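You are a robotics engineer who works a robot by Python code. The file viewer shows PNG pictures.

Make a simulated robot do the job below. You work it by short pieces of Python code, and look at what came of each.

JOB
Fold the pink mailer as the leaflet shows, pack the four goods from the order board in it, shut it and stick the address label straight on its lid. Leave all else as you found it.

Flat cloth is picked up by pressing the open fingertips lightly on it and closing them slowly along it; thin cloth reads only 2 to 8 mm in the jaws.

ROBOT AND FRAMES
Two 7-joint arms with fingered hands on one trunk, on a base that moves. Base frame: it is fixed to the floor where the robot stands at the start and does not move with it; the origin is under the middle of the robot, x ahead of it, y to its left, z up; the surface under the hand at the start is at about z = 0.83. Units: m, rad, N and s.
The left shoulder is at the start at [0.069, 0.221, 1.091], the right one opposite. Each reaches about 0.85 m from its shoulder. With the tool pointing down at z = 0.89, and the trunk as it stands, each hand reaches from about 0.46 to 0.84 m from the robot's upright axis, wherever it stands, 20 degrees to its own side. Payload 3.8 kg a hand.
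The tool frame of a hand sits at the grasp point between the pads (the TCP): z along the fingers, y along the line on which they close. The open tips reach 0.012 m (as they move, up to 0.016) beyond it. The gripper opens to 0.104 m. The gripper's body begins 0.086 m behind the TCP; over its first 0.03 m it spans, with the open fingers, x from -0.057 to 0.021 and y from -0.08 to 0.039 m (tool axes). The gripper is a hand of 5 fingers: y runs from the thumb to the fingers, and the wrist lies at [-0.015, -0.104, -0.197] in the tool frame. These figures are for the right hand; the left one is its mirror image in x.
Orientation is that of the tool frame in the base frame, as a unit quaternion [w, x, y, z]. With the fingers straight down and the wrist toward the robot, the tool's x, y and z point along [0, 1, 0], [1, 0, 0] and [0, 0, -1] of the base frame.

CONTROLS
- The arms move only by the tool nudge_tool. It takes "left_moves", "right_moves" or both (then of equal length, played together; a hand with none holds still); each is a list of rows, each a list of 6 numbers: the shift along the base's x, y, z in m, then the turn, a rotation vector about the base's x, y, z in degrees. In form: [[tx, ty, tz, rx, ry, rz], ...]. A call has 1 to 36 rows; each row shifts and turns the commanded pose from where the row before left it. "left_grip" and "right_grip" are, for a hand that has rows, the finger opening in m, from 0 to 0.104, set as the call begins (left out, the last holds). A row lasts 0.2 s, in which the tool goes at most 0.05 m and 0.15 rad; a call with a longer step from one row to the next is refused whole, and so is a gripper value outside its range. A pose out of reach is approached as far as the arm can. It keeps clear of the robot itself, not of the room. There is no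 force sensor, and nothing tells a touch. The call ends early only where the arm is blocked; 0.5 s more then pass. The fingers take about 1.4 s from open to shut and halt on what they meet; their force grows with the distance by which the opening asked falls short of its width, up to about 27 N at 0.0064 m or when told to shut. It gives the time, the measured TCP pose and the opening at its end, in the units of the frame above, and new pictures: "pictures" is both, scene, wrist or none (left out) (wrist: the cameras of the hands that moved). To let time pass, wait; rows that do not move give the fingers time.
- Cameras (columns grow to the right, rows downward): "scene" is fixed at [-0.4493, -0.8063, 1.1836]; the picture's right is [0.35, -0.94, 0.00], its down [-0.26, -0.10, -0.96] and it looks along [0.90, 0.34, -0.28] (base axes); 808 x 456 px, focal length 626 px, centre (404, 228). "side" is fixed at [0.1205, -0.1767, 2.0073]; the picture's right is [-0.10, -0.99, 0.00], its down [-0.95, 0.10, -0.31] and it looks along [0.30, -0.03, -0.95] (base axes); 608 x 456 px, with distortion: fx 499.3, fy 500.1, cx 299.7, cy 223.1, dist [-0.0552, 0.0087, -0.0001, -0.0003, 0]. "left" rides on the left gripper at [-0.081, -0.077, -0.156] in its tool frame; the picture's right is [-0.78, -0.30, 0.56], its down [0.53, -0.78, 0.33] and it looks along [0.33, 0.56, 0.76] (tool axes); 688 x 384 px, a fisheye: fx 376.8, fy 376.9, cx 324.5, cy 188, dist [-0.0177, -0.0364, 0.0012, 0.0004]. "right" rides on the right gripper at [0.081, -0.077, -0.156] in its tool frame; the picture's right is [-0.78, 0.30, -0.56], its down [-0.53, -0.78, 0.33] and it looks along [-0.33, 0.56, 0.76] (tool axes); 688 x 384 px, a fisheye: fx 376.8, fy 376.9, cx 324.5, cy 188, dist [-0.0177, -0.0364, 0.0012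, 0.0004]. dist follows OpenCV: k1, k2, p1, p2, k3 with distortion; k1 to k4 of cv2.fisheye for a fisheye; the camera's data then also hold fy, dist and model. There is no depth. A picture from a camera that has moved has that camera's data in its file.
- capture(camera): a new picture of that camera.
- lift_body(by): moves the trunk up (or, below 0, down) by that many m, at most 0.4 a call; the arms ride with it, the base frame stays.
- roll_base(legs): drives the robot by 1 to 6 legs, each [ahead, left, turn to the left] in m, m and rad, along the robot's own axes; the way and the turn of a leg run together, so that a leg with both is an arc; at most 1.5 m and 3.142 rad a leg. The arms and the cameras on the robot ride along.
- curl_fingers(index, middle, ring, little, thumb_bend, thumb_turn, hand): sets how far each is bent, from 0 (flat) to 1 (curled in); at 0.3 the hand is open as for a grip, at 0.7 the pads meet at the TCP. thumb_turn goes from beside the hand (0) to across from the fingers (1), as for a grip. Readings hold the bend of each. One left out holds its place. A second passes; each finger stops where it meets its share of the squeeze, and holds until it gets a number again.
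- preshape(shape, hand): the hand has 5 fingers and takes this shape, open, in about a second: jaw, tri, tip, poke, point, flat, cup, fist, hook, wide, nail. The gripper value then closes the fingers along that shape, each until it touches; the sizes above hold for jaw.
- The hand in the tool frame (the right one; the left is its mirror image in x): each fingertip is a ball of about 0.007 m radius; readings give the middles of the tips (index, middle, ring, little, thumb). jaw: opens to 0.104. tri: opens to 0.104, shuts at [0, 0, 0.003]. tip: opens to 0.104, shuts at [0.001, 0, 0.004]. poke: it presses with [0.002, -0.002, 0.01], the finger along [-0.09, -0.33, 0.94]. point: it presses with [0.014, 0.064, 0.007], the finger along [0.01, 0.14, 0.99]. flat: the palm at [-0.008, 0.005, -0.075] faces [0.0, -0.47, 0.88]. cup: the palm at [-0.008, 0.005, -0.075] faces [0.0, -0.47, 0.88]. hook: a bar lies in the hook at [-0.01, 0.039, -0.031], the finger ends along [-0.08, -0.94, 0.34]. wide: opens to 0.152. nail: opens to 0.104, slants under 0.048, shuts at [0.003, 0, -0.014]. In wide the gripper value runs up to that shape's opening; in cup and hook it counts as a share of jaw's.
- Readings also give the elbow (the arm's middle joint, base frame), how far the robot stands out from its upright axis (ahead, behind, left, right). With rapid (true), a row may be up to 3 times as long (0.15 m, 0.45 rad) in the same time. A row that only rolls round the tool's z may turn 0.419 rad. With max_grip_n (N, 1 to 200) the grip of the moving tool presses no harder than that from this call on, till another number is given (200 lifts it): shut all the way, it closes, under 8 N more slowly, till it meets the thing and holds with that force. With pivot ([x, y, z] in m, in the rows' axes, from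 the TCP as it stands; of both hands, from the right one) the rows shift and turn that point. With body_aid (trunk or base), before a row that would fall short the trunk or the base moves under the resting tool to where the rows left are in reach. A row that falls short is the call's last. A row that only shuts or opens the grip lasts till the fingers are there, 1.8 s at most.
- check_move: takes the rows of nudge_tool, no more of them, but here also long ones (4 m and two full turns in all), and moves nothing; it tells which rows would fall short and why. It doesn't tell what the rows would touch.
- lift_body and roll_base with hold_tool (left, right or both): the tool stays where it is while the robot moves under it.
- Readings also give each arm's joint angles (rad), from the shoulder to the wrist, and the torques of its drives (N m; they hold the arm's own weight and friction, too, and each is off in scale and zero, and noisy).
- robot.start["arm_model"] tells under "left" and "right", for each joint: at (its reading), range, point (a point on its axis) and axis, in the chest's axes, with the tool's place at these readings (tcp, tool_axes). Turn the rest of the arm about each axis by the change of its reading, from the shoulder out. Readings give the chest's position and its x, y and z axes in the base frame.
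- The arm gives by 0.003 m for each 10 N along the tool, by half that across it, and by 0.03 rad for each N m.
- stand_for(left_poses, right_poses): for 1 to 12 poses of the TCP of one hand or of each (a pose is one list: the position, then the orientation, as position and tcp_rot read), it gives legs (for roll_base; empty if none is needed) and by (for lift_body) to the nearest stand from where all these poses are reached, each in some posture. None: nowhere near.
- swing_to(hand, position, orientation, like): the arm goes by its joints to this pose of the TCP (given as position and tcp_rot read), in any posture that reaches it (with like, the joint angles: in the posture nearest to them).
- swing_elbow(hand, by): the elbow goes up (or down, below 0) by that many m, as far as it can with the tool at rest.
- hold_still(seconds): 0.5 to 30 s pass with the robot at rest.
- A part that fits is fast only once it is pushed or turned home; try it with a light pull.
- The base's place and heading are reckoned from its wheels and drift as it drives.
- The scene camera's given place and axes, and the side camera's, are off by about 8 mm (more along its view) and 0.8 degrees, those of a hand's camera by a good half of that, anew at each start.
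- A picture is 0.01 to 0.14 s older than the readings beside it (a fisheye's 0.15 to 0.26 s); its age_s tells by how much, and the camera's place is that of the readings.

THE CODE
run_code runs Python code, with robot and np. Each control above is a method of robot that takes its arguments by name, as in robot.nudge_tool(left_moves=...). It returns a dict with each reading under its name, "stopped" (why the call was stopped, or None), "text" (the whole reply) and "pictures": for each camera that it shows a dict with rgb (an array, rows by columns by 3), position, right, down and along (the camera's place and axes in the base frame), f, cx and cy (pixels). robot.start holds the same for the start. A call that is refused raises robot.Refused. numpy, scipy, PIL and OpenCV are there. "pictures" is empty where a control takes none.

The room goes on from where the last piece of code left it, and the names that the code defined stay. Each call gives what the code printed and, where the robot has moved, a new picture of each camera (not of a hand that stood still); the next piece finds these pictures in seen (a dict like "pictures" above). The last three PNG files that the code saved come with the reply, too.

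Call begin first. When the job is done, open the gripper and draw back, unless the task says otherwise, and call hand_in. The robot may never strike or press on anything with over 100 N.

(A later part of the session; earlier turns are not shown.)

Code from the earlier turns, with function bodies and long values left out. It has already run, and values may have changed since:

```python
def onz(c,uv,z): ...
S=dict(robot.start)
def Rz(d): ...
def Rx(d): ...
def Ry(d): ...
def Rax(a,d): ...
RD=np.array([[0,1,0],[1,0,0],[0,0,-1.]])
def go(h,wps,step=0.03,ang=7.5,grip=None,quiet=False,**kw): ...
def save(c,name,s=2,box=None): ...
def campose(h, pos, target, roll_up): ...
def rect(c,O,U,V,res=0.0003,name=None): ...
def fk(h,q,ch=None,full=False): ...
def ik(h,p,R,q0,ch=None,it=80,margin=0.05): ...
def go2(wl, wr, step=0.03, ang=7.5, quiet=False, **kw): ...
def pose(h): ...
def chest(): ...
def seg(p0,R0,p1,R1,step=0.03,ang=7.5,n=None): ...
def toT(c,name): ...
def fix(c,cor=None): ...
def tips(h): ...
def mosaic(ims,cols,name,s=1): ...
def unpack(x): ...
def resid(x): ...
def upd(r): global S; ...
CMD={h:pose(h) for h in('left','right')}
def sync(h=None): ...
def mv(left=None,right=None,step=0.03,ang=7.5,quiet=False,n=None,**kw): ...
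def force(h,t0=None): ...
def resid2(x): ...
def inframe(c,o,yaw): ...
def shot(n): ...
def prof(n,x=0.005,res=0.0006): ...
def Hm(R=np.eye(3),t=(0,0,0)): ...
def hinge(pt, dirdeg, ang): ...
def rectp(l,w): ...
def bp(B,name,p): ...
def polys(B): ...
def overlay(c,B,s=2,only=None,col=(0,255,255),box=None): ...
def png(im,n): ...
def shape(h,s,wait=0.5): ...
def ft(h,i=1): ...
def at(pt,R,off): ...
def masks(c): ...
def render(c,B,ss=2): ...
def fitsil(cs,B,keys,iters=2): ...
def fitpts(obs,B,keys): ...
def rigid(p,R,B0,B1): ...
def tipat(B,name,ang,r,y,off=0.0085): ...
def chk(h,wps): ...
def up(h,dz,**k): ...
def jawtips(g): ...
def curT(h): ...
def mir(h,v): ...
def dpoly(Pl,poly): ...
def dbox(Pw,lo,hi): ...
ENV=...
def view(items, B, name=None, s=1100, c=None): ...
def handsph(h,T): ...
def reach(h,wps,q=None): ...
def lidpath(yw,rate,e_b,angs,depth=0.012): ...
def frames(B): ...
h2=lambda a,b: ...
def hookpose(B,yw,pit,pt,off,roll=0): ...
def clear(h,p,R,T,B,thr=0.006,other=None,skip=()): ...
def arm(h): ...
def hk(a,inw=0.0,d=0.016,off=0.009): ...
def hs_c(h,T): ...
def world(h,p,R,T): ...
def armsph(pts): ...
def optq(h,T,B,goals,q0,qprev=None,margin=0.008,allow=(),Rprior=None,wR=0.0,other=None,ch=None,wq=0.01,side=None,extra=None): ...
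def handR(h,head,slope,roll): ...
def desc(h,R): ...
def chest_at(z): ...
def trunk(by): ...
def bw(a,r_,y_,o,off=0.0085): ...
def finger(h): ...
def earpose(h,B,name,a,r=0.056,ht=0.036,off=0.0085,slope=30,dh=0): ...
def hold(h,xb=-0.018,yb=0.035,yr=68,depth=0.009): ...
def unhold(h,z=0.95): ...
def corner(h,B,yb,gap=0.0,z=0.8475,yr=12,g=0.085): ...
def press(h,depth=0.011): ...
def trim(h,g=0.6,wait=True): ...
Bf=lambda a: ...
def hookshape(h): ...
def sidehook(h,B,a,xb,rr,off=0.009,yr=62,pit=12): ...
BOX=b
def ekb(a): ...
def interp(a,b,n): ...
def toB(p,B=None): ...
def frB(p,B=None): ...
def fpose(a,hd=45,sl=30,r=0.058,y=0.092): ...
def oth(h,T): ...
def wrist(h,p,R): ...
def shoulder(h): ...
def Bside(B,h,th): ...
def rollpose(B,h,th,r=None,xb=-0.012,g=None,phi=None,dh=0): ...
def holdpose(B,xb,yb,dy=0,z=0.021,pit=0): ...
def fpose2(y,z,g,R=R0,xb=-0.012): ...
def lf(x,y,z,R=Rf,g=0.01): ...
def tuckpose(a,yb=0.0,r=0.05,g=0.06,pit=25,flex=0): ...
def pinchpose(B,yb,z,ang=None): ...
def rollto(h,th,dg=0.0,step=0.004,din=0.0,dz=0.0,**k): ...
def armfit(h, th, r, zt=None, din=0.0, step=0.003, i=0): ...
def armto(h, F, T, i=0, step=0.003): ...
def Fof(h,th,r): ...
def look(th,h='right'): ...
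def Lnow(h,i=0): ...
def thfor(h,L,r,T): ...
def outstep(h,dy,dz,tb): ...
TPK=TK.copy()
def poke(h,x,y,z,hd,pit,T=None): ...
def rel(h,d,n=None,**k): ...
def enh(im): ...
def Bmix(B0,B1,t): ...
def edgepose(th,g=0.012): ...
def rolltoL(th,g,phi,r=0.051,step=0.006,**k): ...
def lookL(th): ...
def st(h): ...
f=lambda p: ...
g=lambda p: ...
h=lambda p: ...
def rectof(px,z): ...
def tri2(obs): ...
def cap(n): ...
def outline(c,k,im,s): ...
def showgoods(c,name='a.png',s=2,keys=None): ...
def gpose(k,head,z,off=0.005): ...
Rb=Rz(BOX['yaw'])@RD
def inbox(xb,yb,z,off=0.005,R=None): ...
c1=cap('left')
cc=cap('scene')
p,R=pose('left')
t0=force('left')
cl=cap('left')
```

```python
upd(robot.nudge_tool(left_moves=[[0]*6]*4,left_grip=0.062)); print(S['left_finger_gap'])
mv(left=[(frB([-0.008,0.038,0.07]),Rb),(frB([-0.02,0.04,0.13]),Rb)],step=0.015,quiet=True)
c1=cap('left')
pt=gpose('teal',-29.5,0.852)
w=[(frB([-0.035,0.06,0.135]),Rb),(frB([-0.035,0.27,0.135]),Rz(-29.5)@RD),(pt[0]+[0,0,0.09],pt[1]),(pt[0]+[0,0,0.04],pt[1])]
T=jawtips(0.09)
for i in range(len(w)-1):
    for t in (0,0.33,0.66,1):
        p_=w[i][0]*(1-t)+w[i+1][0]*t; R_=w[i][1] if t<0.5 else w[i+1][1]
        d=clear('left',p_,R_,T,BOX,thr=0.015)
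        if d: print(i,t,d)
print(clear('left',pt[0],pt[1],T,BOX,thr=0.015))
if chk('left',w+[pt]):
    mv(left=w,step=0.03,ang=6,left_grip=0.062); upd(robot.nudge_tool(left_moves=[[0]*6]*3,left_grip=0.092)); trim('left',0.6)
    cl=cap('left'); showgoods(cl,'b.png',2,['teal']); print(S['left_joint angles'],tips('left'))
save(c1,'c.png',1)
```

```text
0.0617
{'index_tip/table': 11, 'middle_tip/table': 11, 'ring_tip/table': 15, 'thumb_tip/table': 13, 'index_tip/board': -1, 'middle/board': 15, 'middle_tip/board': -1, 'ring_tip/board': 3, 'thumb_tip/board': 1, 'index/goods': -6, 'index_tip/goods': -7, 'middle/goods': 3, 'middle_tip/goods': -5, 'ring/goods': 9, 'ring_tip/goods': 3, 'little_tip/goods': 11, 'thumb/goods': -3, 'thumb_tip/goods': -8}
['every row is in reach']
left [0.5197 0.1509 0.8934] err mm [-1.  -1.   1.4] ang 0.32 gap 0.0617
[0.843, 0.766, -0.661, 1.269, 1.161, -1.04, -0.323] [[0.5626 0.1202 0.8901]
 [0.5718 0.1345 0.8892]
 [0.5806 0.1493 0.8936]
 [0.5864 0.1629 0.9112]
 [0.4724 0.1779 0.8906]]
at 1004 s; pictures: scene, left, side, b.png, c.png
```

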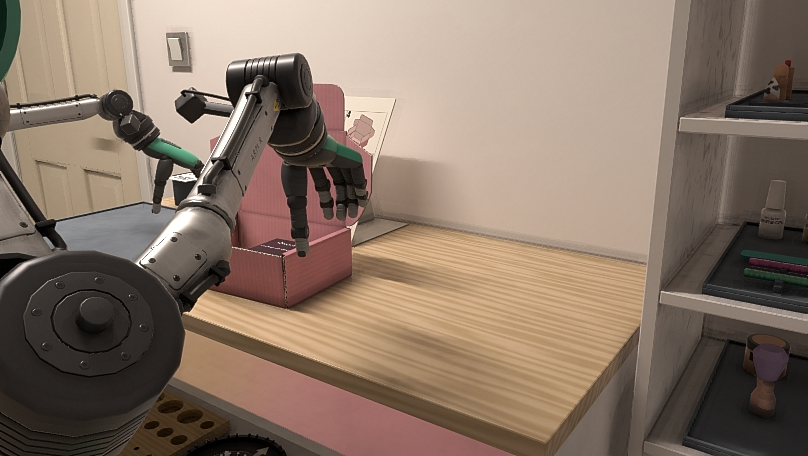

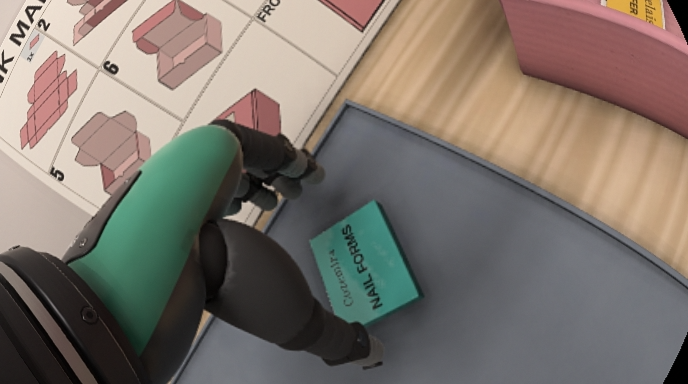

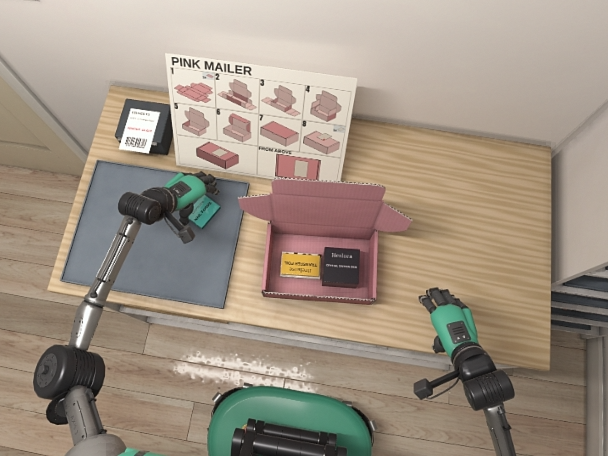

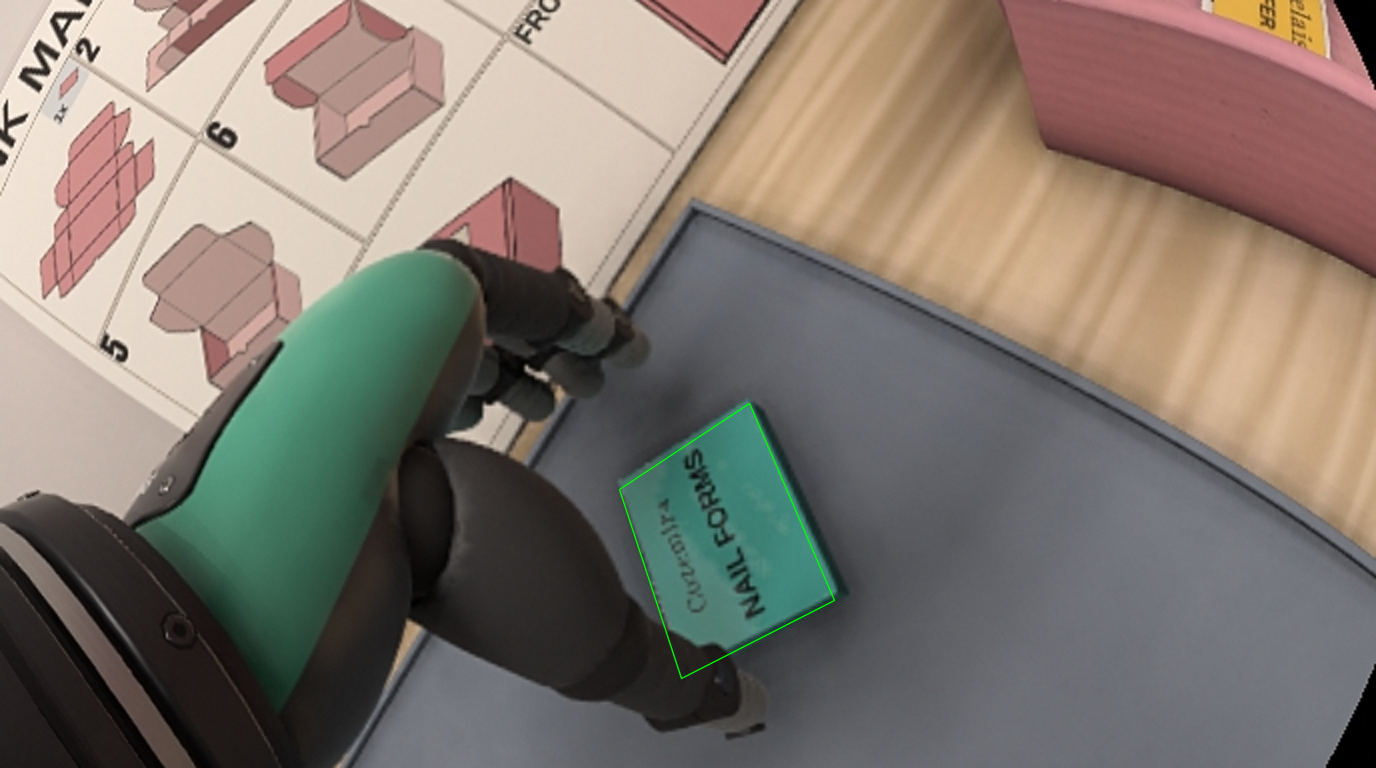

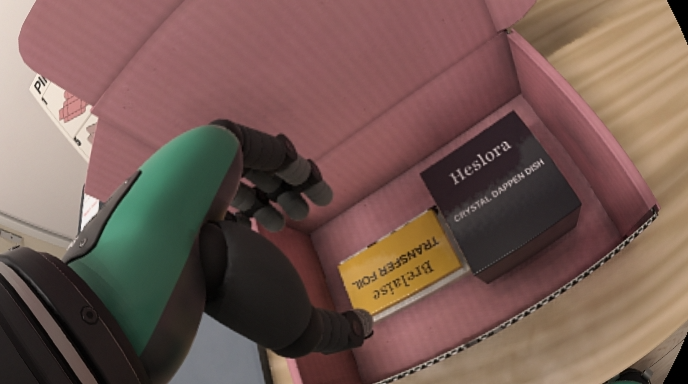

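```python
p0,R0=CMD['left']
mv(left=[([pt[0][0]+0.001,pt[0][1]-0.001,0.857],None)],step=0.01,quiet=True); trim('left',0.5)
t0=force('left')
for dz in [-0.005,-0.002,-0.0015]:
    rel('left',[0,0,dz]); print(CMD['left'][0][2].round(4),pose('left')[0],tips('left')[:,2],force('left',t0).round(1))
r=upd(robot.nudge_tool(left_moves=[[0]*6]*4,left_grip=0.076,max_grip_n=7)); print(S['left_finger_gap'],tips('left')[:,2],force('left',t0).round(1))
r=upd(robot.nudge_tool(left_moves=[[0]*6]*8,left_grip=0.0,max_grip_n=7)); print(S['left_finger_gap'],tips('left'),force('left',t0).round(1),S['left_bend'])
c1=cap('left')
rel('left',[0,0,0.012]); print(S['left_finger_gap'])
cl=cap('left'); mosaic([c1,cl],2,'b.png')
```

```text
0.8526 [0.5226 0.1512 0.8535] [0.8498 0.849  0.8533 0.8709 0.8505] [-0.4  0.7 -0. ]
0.8506 [0.5232 0.1511 0.8505] [0.8467 0.8459 0.8503 0.8678 0.8476] [-0.6 -0.4  0.2]
0.8492 [0.5218 0.1512 0.8494] [0.846  0.8459 0.8496 0.8672 0.8461] [ 1.1 -0.1  1.2]
0.0789 [0.8463 0.8462 0.8504 0.8642 0.8473] [ 0.1 -1.   3.6]
0.0665 [[0.5525 0.127  0.8458]
 [0.5612 0.1415 0.8453]
 [0.568  0.1575 0.8494]
 [0.5727 0.1705 0.8618]
 [0.4841 0.1718 0.8465]] [-1.3 -0.8  4.6] [0.46, 0.47, 0.47, 0.51, 0.43, 0.99]
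0.0664
at 1015 s; pictures: scene, left, side, b.png
```

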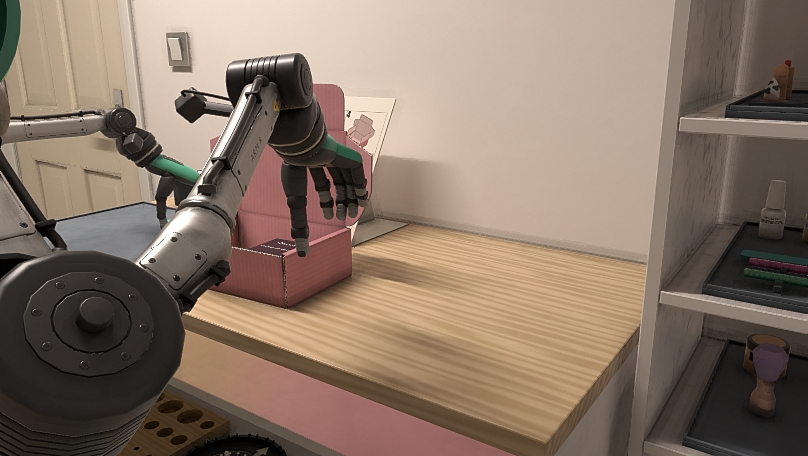

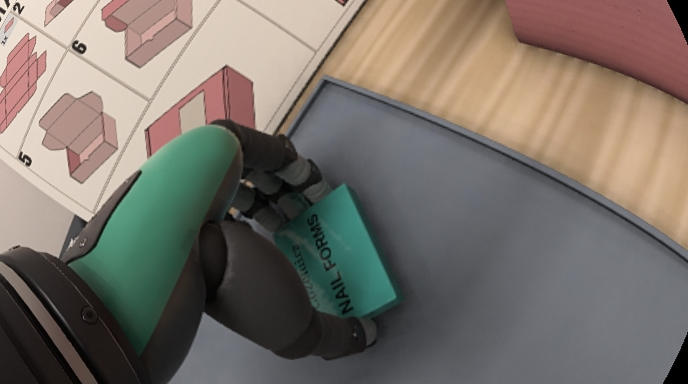

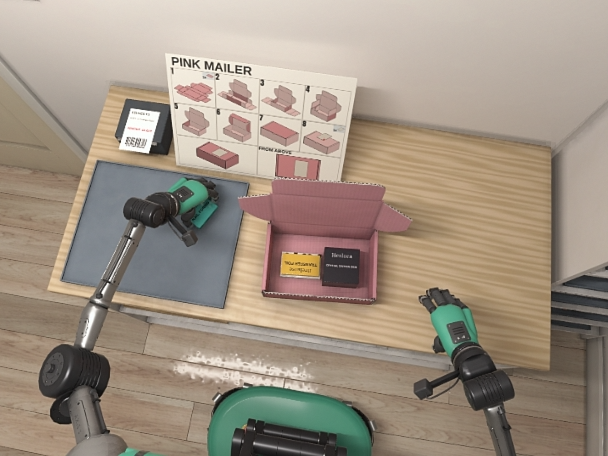

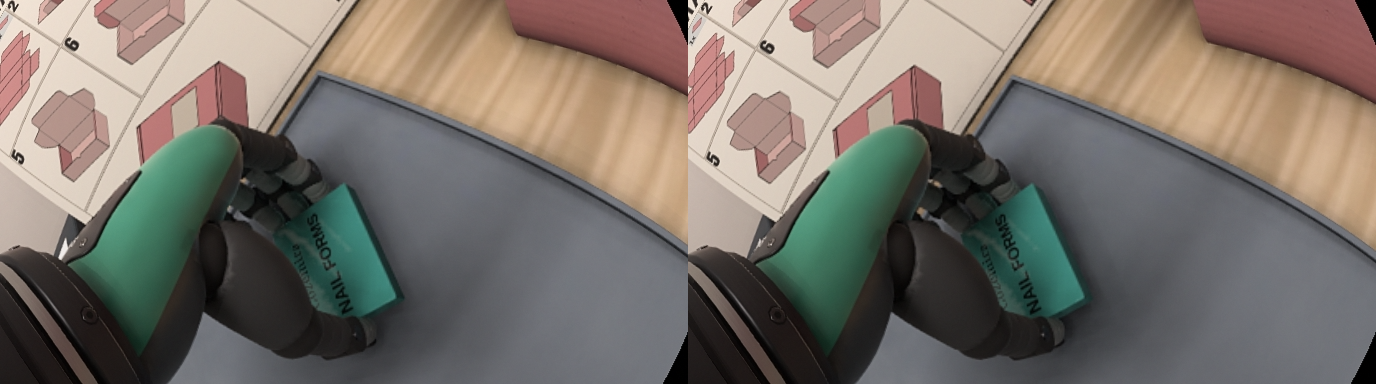

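```python
p,R=CMD['left']
mv(left=[([p[0],p[1],0.90],R),([p[0]-0.03,p[1],0.955],R),(frB([-0.035,0.27,0.135]),Rz(-15)@RD),(frB([-0.035,0.15,0.135]),Rb),(frB([-0.018,0.039,0.125]),Rb),(frB([-0.008,0.038,0.07]),Rb)],step=0.02,ang=4); trim('left',0.5)
cl=cap('left'); save(cl,'b.png'); print(S['left_finger_gap'])
```

```text
left [ 0.4235 -0.1071  0.9008] err mm [-2.3  1.   0.8] ang 0.6 gap 0.0689
0.0689
at 1021 s; pictures: scene, left, side, b.png
```

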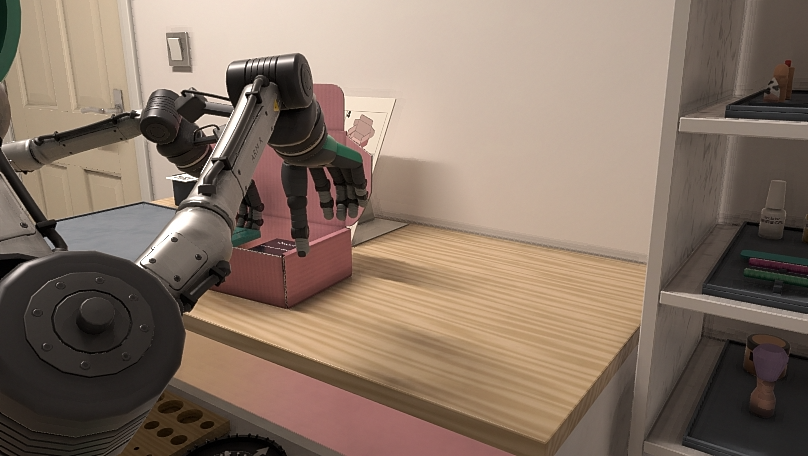

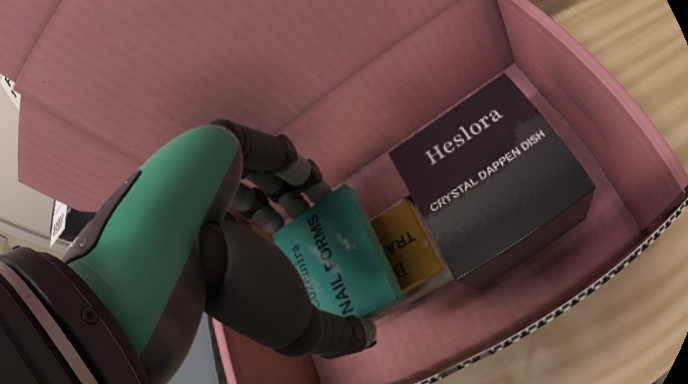

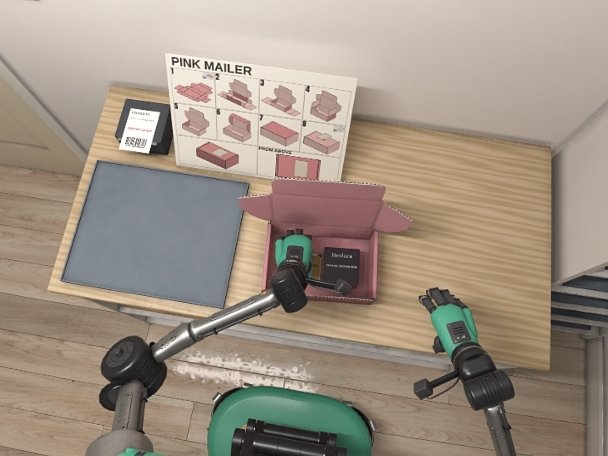

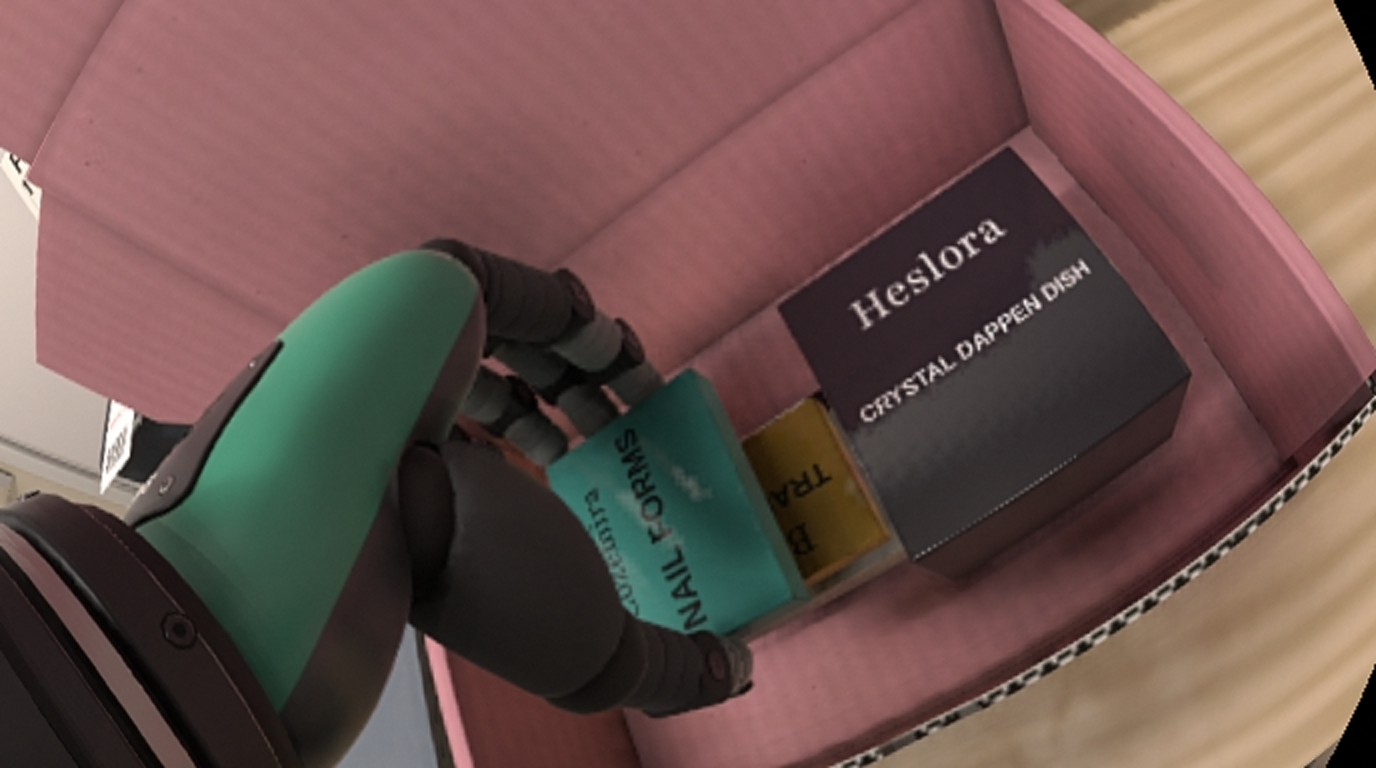

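```python
mv(left=[(frB([-0.006,0.036,0.047]),Rb)],step=0.01,quiet=True); trim('left',0.5); t0=force('left')
for dz in [-0.004,-0.003,-0.002,-0.0015]:
    rel('left',[0,0,dz]); F=force('left',t0); e=pose('left')[0][2]-CMD['left'][0][2]; print(toB(pose('left')[0]),tips('left')[:,2],F.round(1),round(e,4))
    if e>0.002: break
cl=cap('left'); save(cl,'b.png')
```

```text
[-0.0044  0.0353  0.0413] [0.8678 0.8674 0.8711 0.8834 0.8671] [-1.   1.7  1.2] -0.0024
[-0.006   0.0358  0.0397] [0.8663 0.8658 0.8696 0.8819 0.8654] [-0.3  0.2  1.3] -0.001
[-0.0054  0.0355  0.0388] [0.8653 0.8648 0.8686 0.8808 0.8646] [-1.   0.7  2.9] 0.0001
[-0.0039  0.0355  0.0386] [0.8652 0.8647 0.8686 0.8807 0.8653] [-1.2  1.6  6.8] 0.0014
at 1024 s; pictures: scene, left, side, b.png
```

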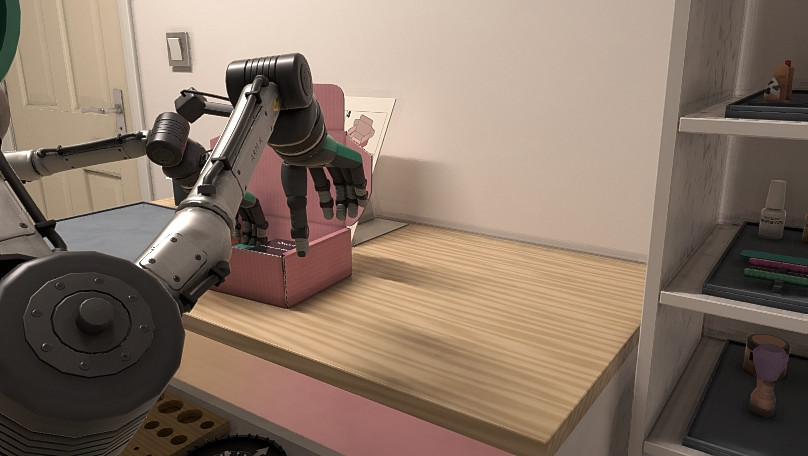

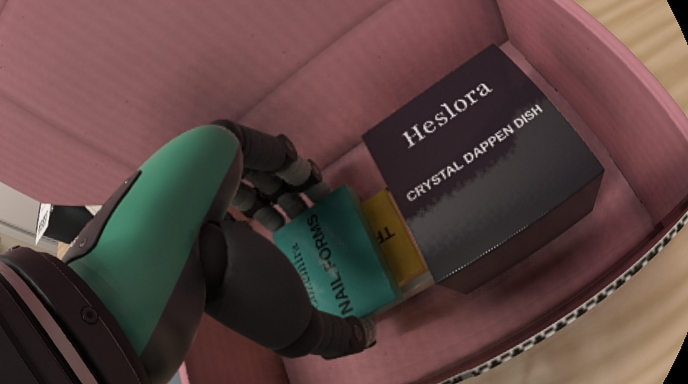

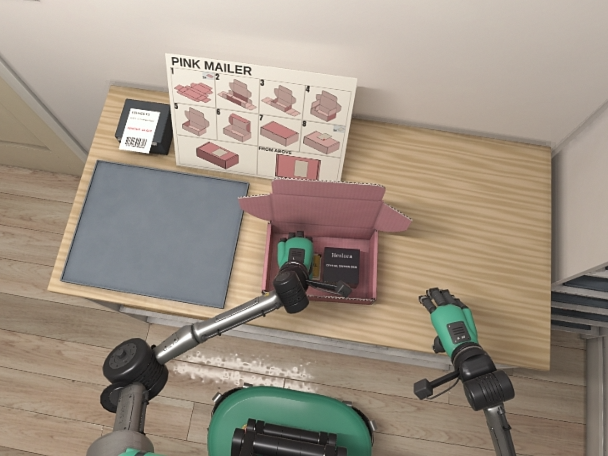

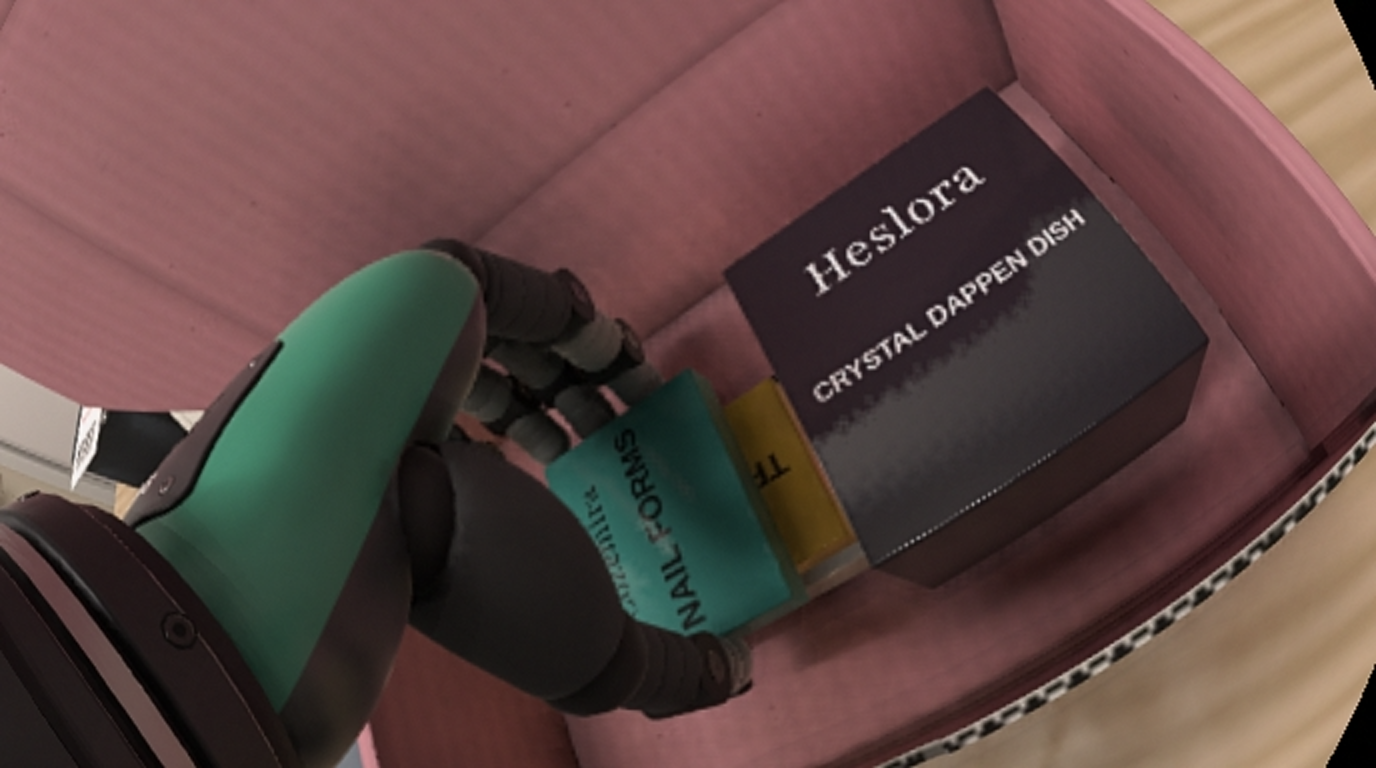

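```python
rel('left',[0,0,0.001])
upd(robot.nudge_tool(left_moves=[[0]*6]*4,left_grip=0.082)); print(S['left_finger_gap'])
mv(left=[(frB([-0.010,0.036,0.08]),Rb),(frB([-0.03,0.04,0.135]),Rb)],step=0.015,quiet=True)
c1=cap('left')
mv(left=[(frB([-0.09,0.22,0.15]),Rz(-25)@RD)],step=0.03,quiet=True,max_grip_n=200)
cl=cap('left'); cs=cap('side'); cc=cap('scene'); cr=cap('right')
save(c1,'a.png',2); png(overlay(cs,BOX,4,box=(220,150,440,330)),'b.png'); png(overlay(cl,BOX,2),'c.png')
```

```text
0.0821
at 1030 s; pictures: scene, left, side, a.png, b.png, c.png
```

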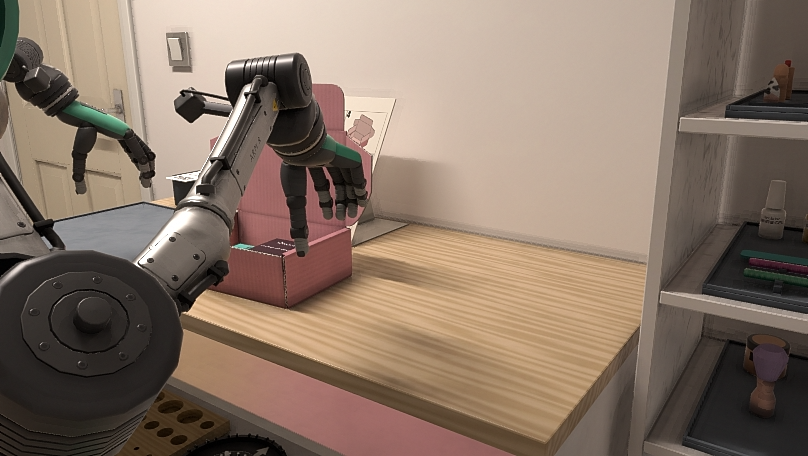

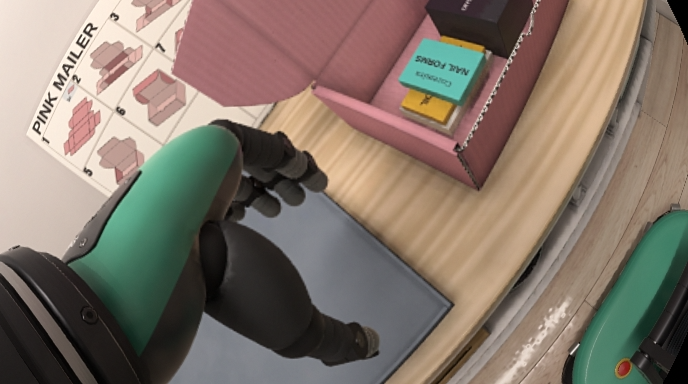

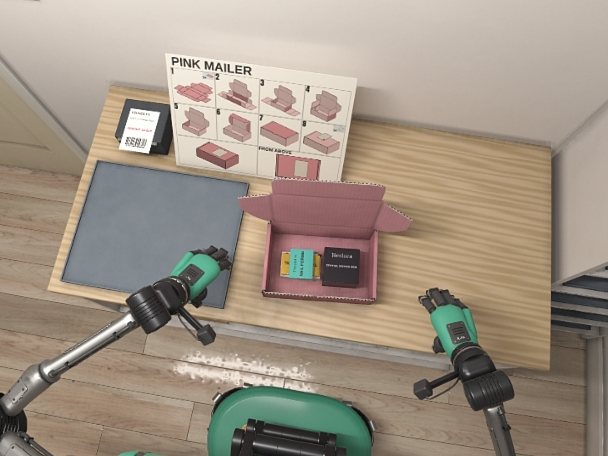

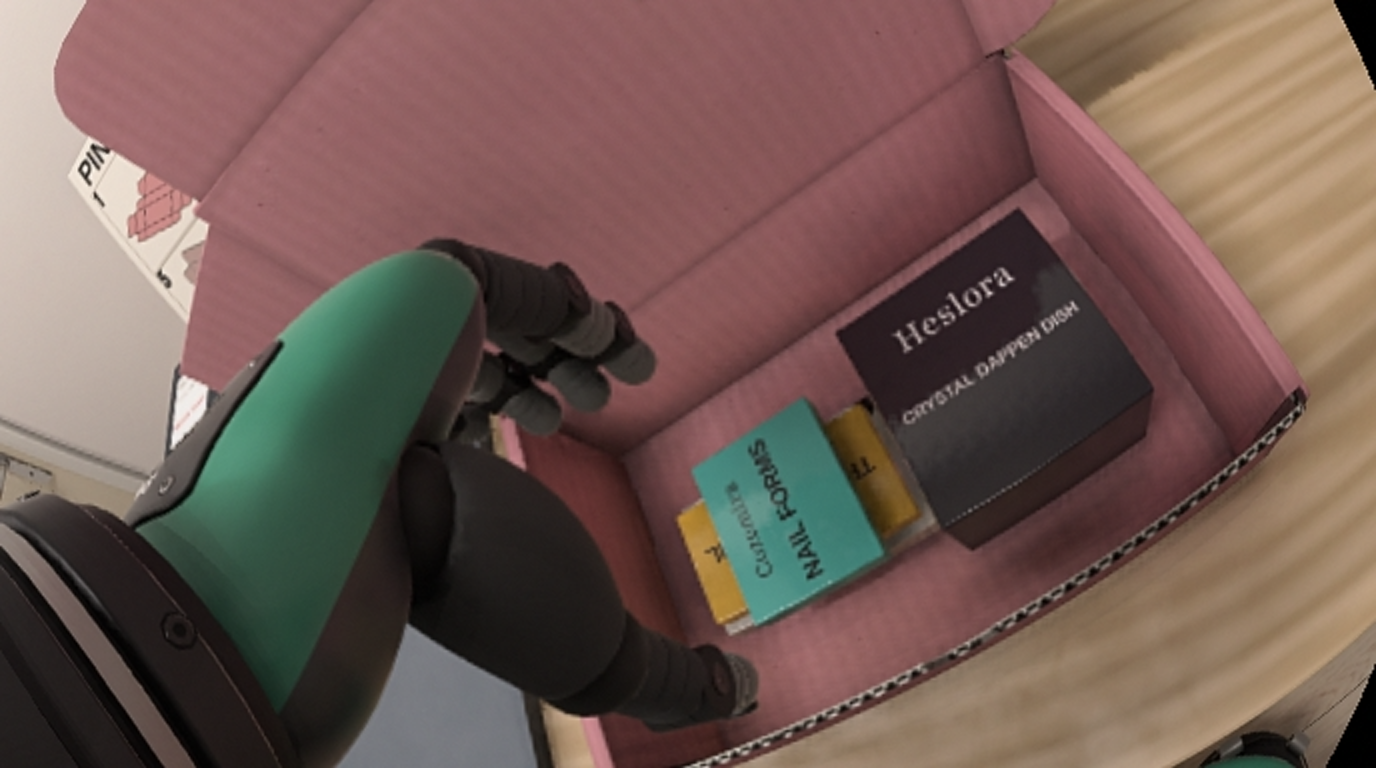

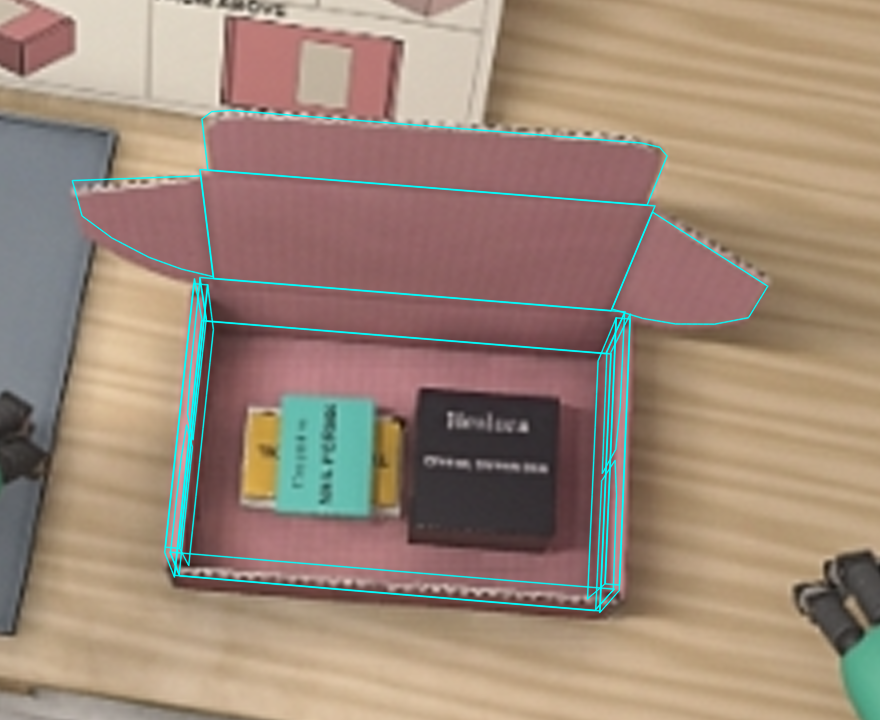

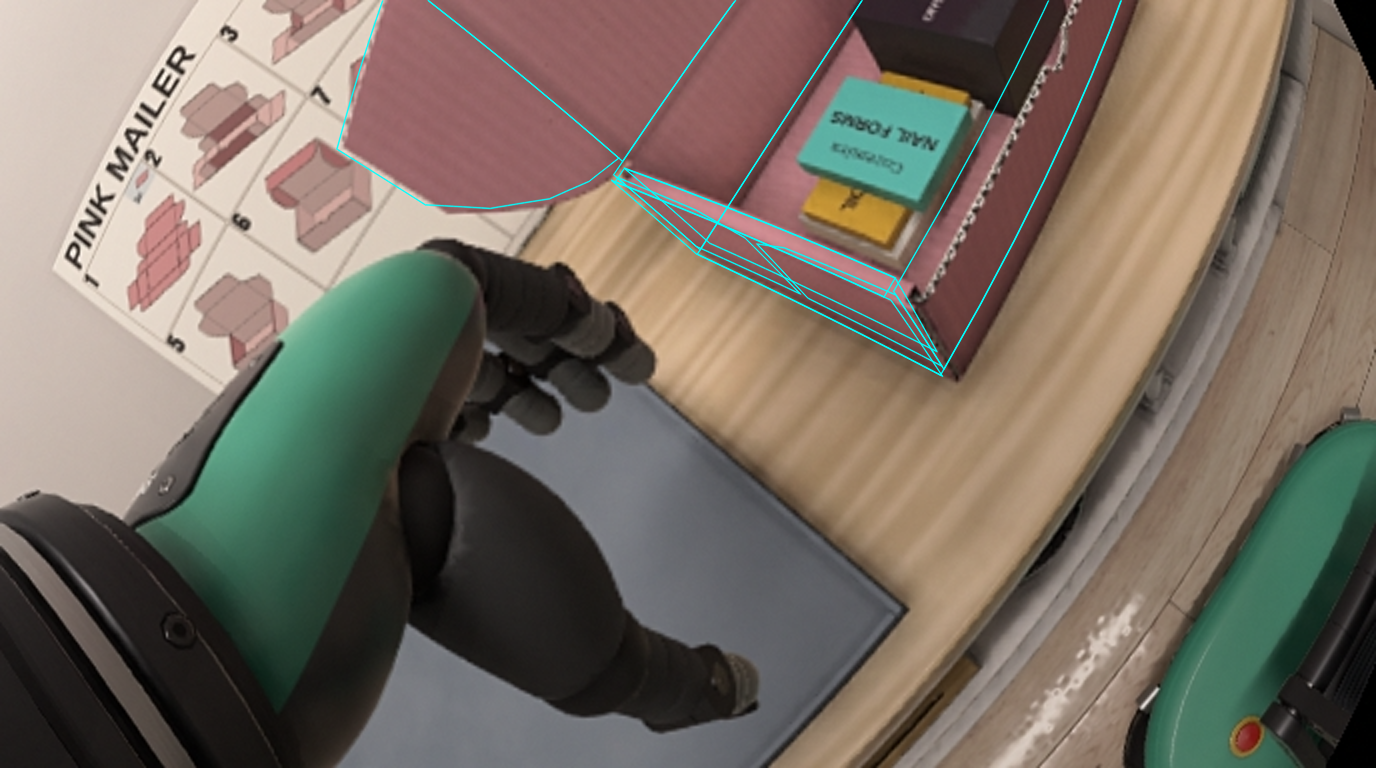

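```python
ENV.pop('goods',None); ENV.pop('goodsB',None)
BOX['x']-=0.002; BOX['y']-=0.001
TPr=TPK*[-1,1,1]
def shake(h,hd,slope=0,roll=0,yaw=None):
    # handshake pose: tool z at heading hd (towards the box centre, mirrored for left), thumb side up
    s=1 if h=='right' else -1; yaw=BOX['yaw'] if yaw is None else yaw
    R0=np.array([[0,0,1],[0,-s,0],[s,0,0]],float)   # columns: tool x,y,z
    return Rz(yaw+s*hd)@Ry(slope)@Rx(s*roll)@R0
def pk(h,pt,R): return (np.array(pt)-R@(TPK[0] if h=='left' else TPr[0]),R)
print(np.linalg.det(shake('left',0)),np.linalg.det(shake('right',0)))
def tuckpin(B,y,r=0.018,pit=3,dy=0): return (bp(B,'tuck',(r,y,0)),Rz(B['yaw']+dy)@Ry(-pit)@RD)
LP=tuckpin(BOX,-0.01)
print('left pinch',LP[0],clear('left',*LP,jawtips(0.05),BOX,thr=0.008))
print(clear('left',*LP,jawtips(0.004),BOX,thr=0.004))
print(reach('left',[(LP[0]+[-0.1,0.1,0.09],LP[1]),(LP[0]+[0,0,0.09],LP[1]),LP]))
for ang,hd in [(10,85),(21,85),(45,80),(70,70),(98,60)]:
    R=shake('right',hd,10); w=pk('right',tipat(BOX,'wingR',ang,0.05,0.108),R); b=dict(BOX,wingR=max(ang,21.5))
    print(ang,w[0],reach('right',[w]),clear('right',*w,TPr,b,thr=0.012,other=('left',*LP,jawtips(0.004))))
view([('left',*LP,jawtips(0.004)),('right',*w,TPr)],b,'a.png',c=[0.45,-0.17,1.03])
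cs=cap('side')
```

```text
0.9999999999999999 0.9999999999999999
left pinch [ 0.5234 -0.1505  1.0833] {}
{'index_tip/tuck': 1, 'middle_tip/tuck': 1, 'ring_tip/tuck': 1, 'little_tip/tuck': 0, 'thumb_tip/tuck': 1}
([0, 0, 0], array([ 1.34,  0.16, -0.99,  1.33,  0.52, -1.6 ,  0.93]))
10 [ 0.53   -0.3098  1.0164] ([0], array([ 0.62,  0.33, -0.02,  1.19,  1.6 , -1.07,  0.18])) {'index_tip/wingR': 10}
21 [ 0.5203 -0.3095  1.0168] ([0], array([ 0.58,  0.33, -0.01,  1.24,  1.59, -1.06,  0.21])) {'index_tip/wingR': 0}
45 [ 0.5001 -0.3024  1.0177] ([0], array([ 0.43,  0.31,  0.03,  1.47,  1.49, -0.97,  0.33])) {'index_tip/wingR': 0}
70 [ 0.4837 -0.2869  1.0183] ([0], array([ 0.26,  0.24,  0.04,  1.72,  1.23, -0.81,  0.55])) {'index_tip/wingR': 0}
98 [ 0.475  -0.2634  1.0186] ([0], array([ 0.15,  0.12,  0.  ,  1.89,  0.86, -0.69,  0.8 ])) {'index_tip/wingR': 0}
at 1030 s; pictures: a.png
```

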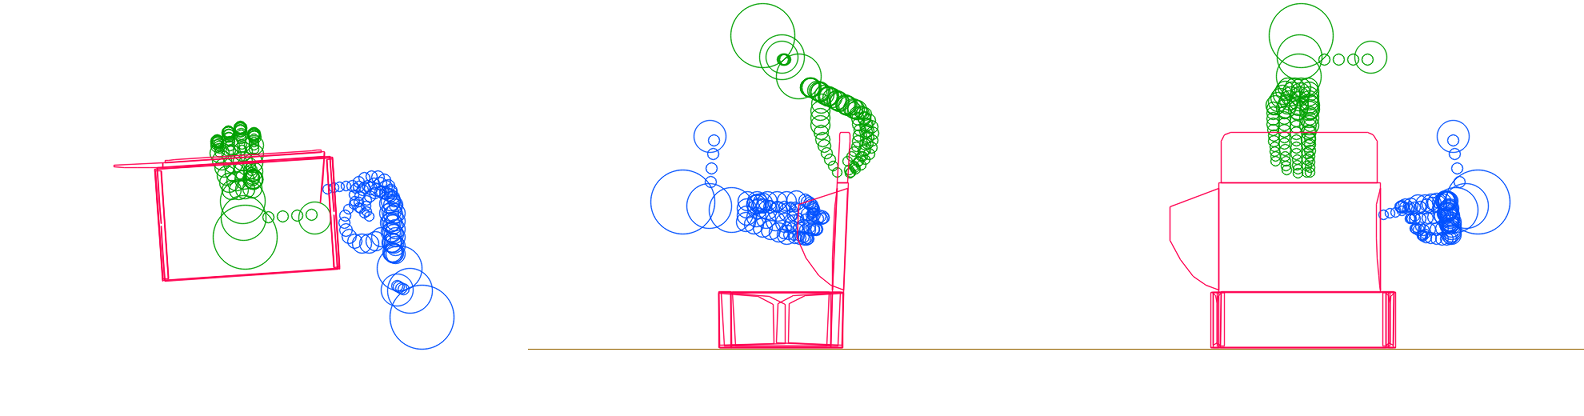

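```python
shape('right','poke',0.5); print(curT('right'))
Rr=shake('right',85,10)
wr=[(np.array([0.42,-0.42,1.03]),shake('right',40,45)),(np.array([0.53,-0.375,1.02]),Rr)]
wl=[(np.array([0.36,0.0,1.17]),LP[1]),(LP[0]+[0,0,0.095],LP[1])]
a=chk('right',wr); b=chk('left',wl)
if a and b:
    mv(right=wr,step=0.03,ang=7)
    mv(left=wl,step=0.03,ang=7,left_grip=0.05); trim('left',0.6); trim('right',0.6,False)
    cr=cap('right'); cl=cap('left'); cs=cap('side')
    png(overlay(cr,BOX,2),'a.png'); png(overlay(cl,BOX,2),'b.png'); print(S['left_joint angles'],S['right_joint angles'])
```

```text
[[ 0.0026  0.0002  0.0022]
 [-0.0084 -0.004  -0.0466]
 [-0.0255 -0.0068 -0.0551]
 [-0.0378 -0.0093 -0.0611]
 [ 0.0066 -0.0033 -0.0413]]
['every row is in reach']
['every row is in reach']
right [ 0.5297 -0.3751  1.0206] err mm [-0.3 -0.1  0.6] ang 0.34 gap 0.0
left [ 0.5233 -0.1477  1.1734] err mm [-0.1  2.7 -4.9] ang 0.65 gap 0.0504
[1.628, 0.173, -1.108, 1.227, 0.784, -1.628, 0.944] [0.698, 0.297, 0.216, 1.051, 1.477, -1.283, 0.108]
at 1041 s; pictures: scene, right, left, side, a.png, b.png
```

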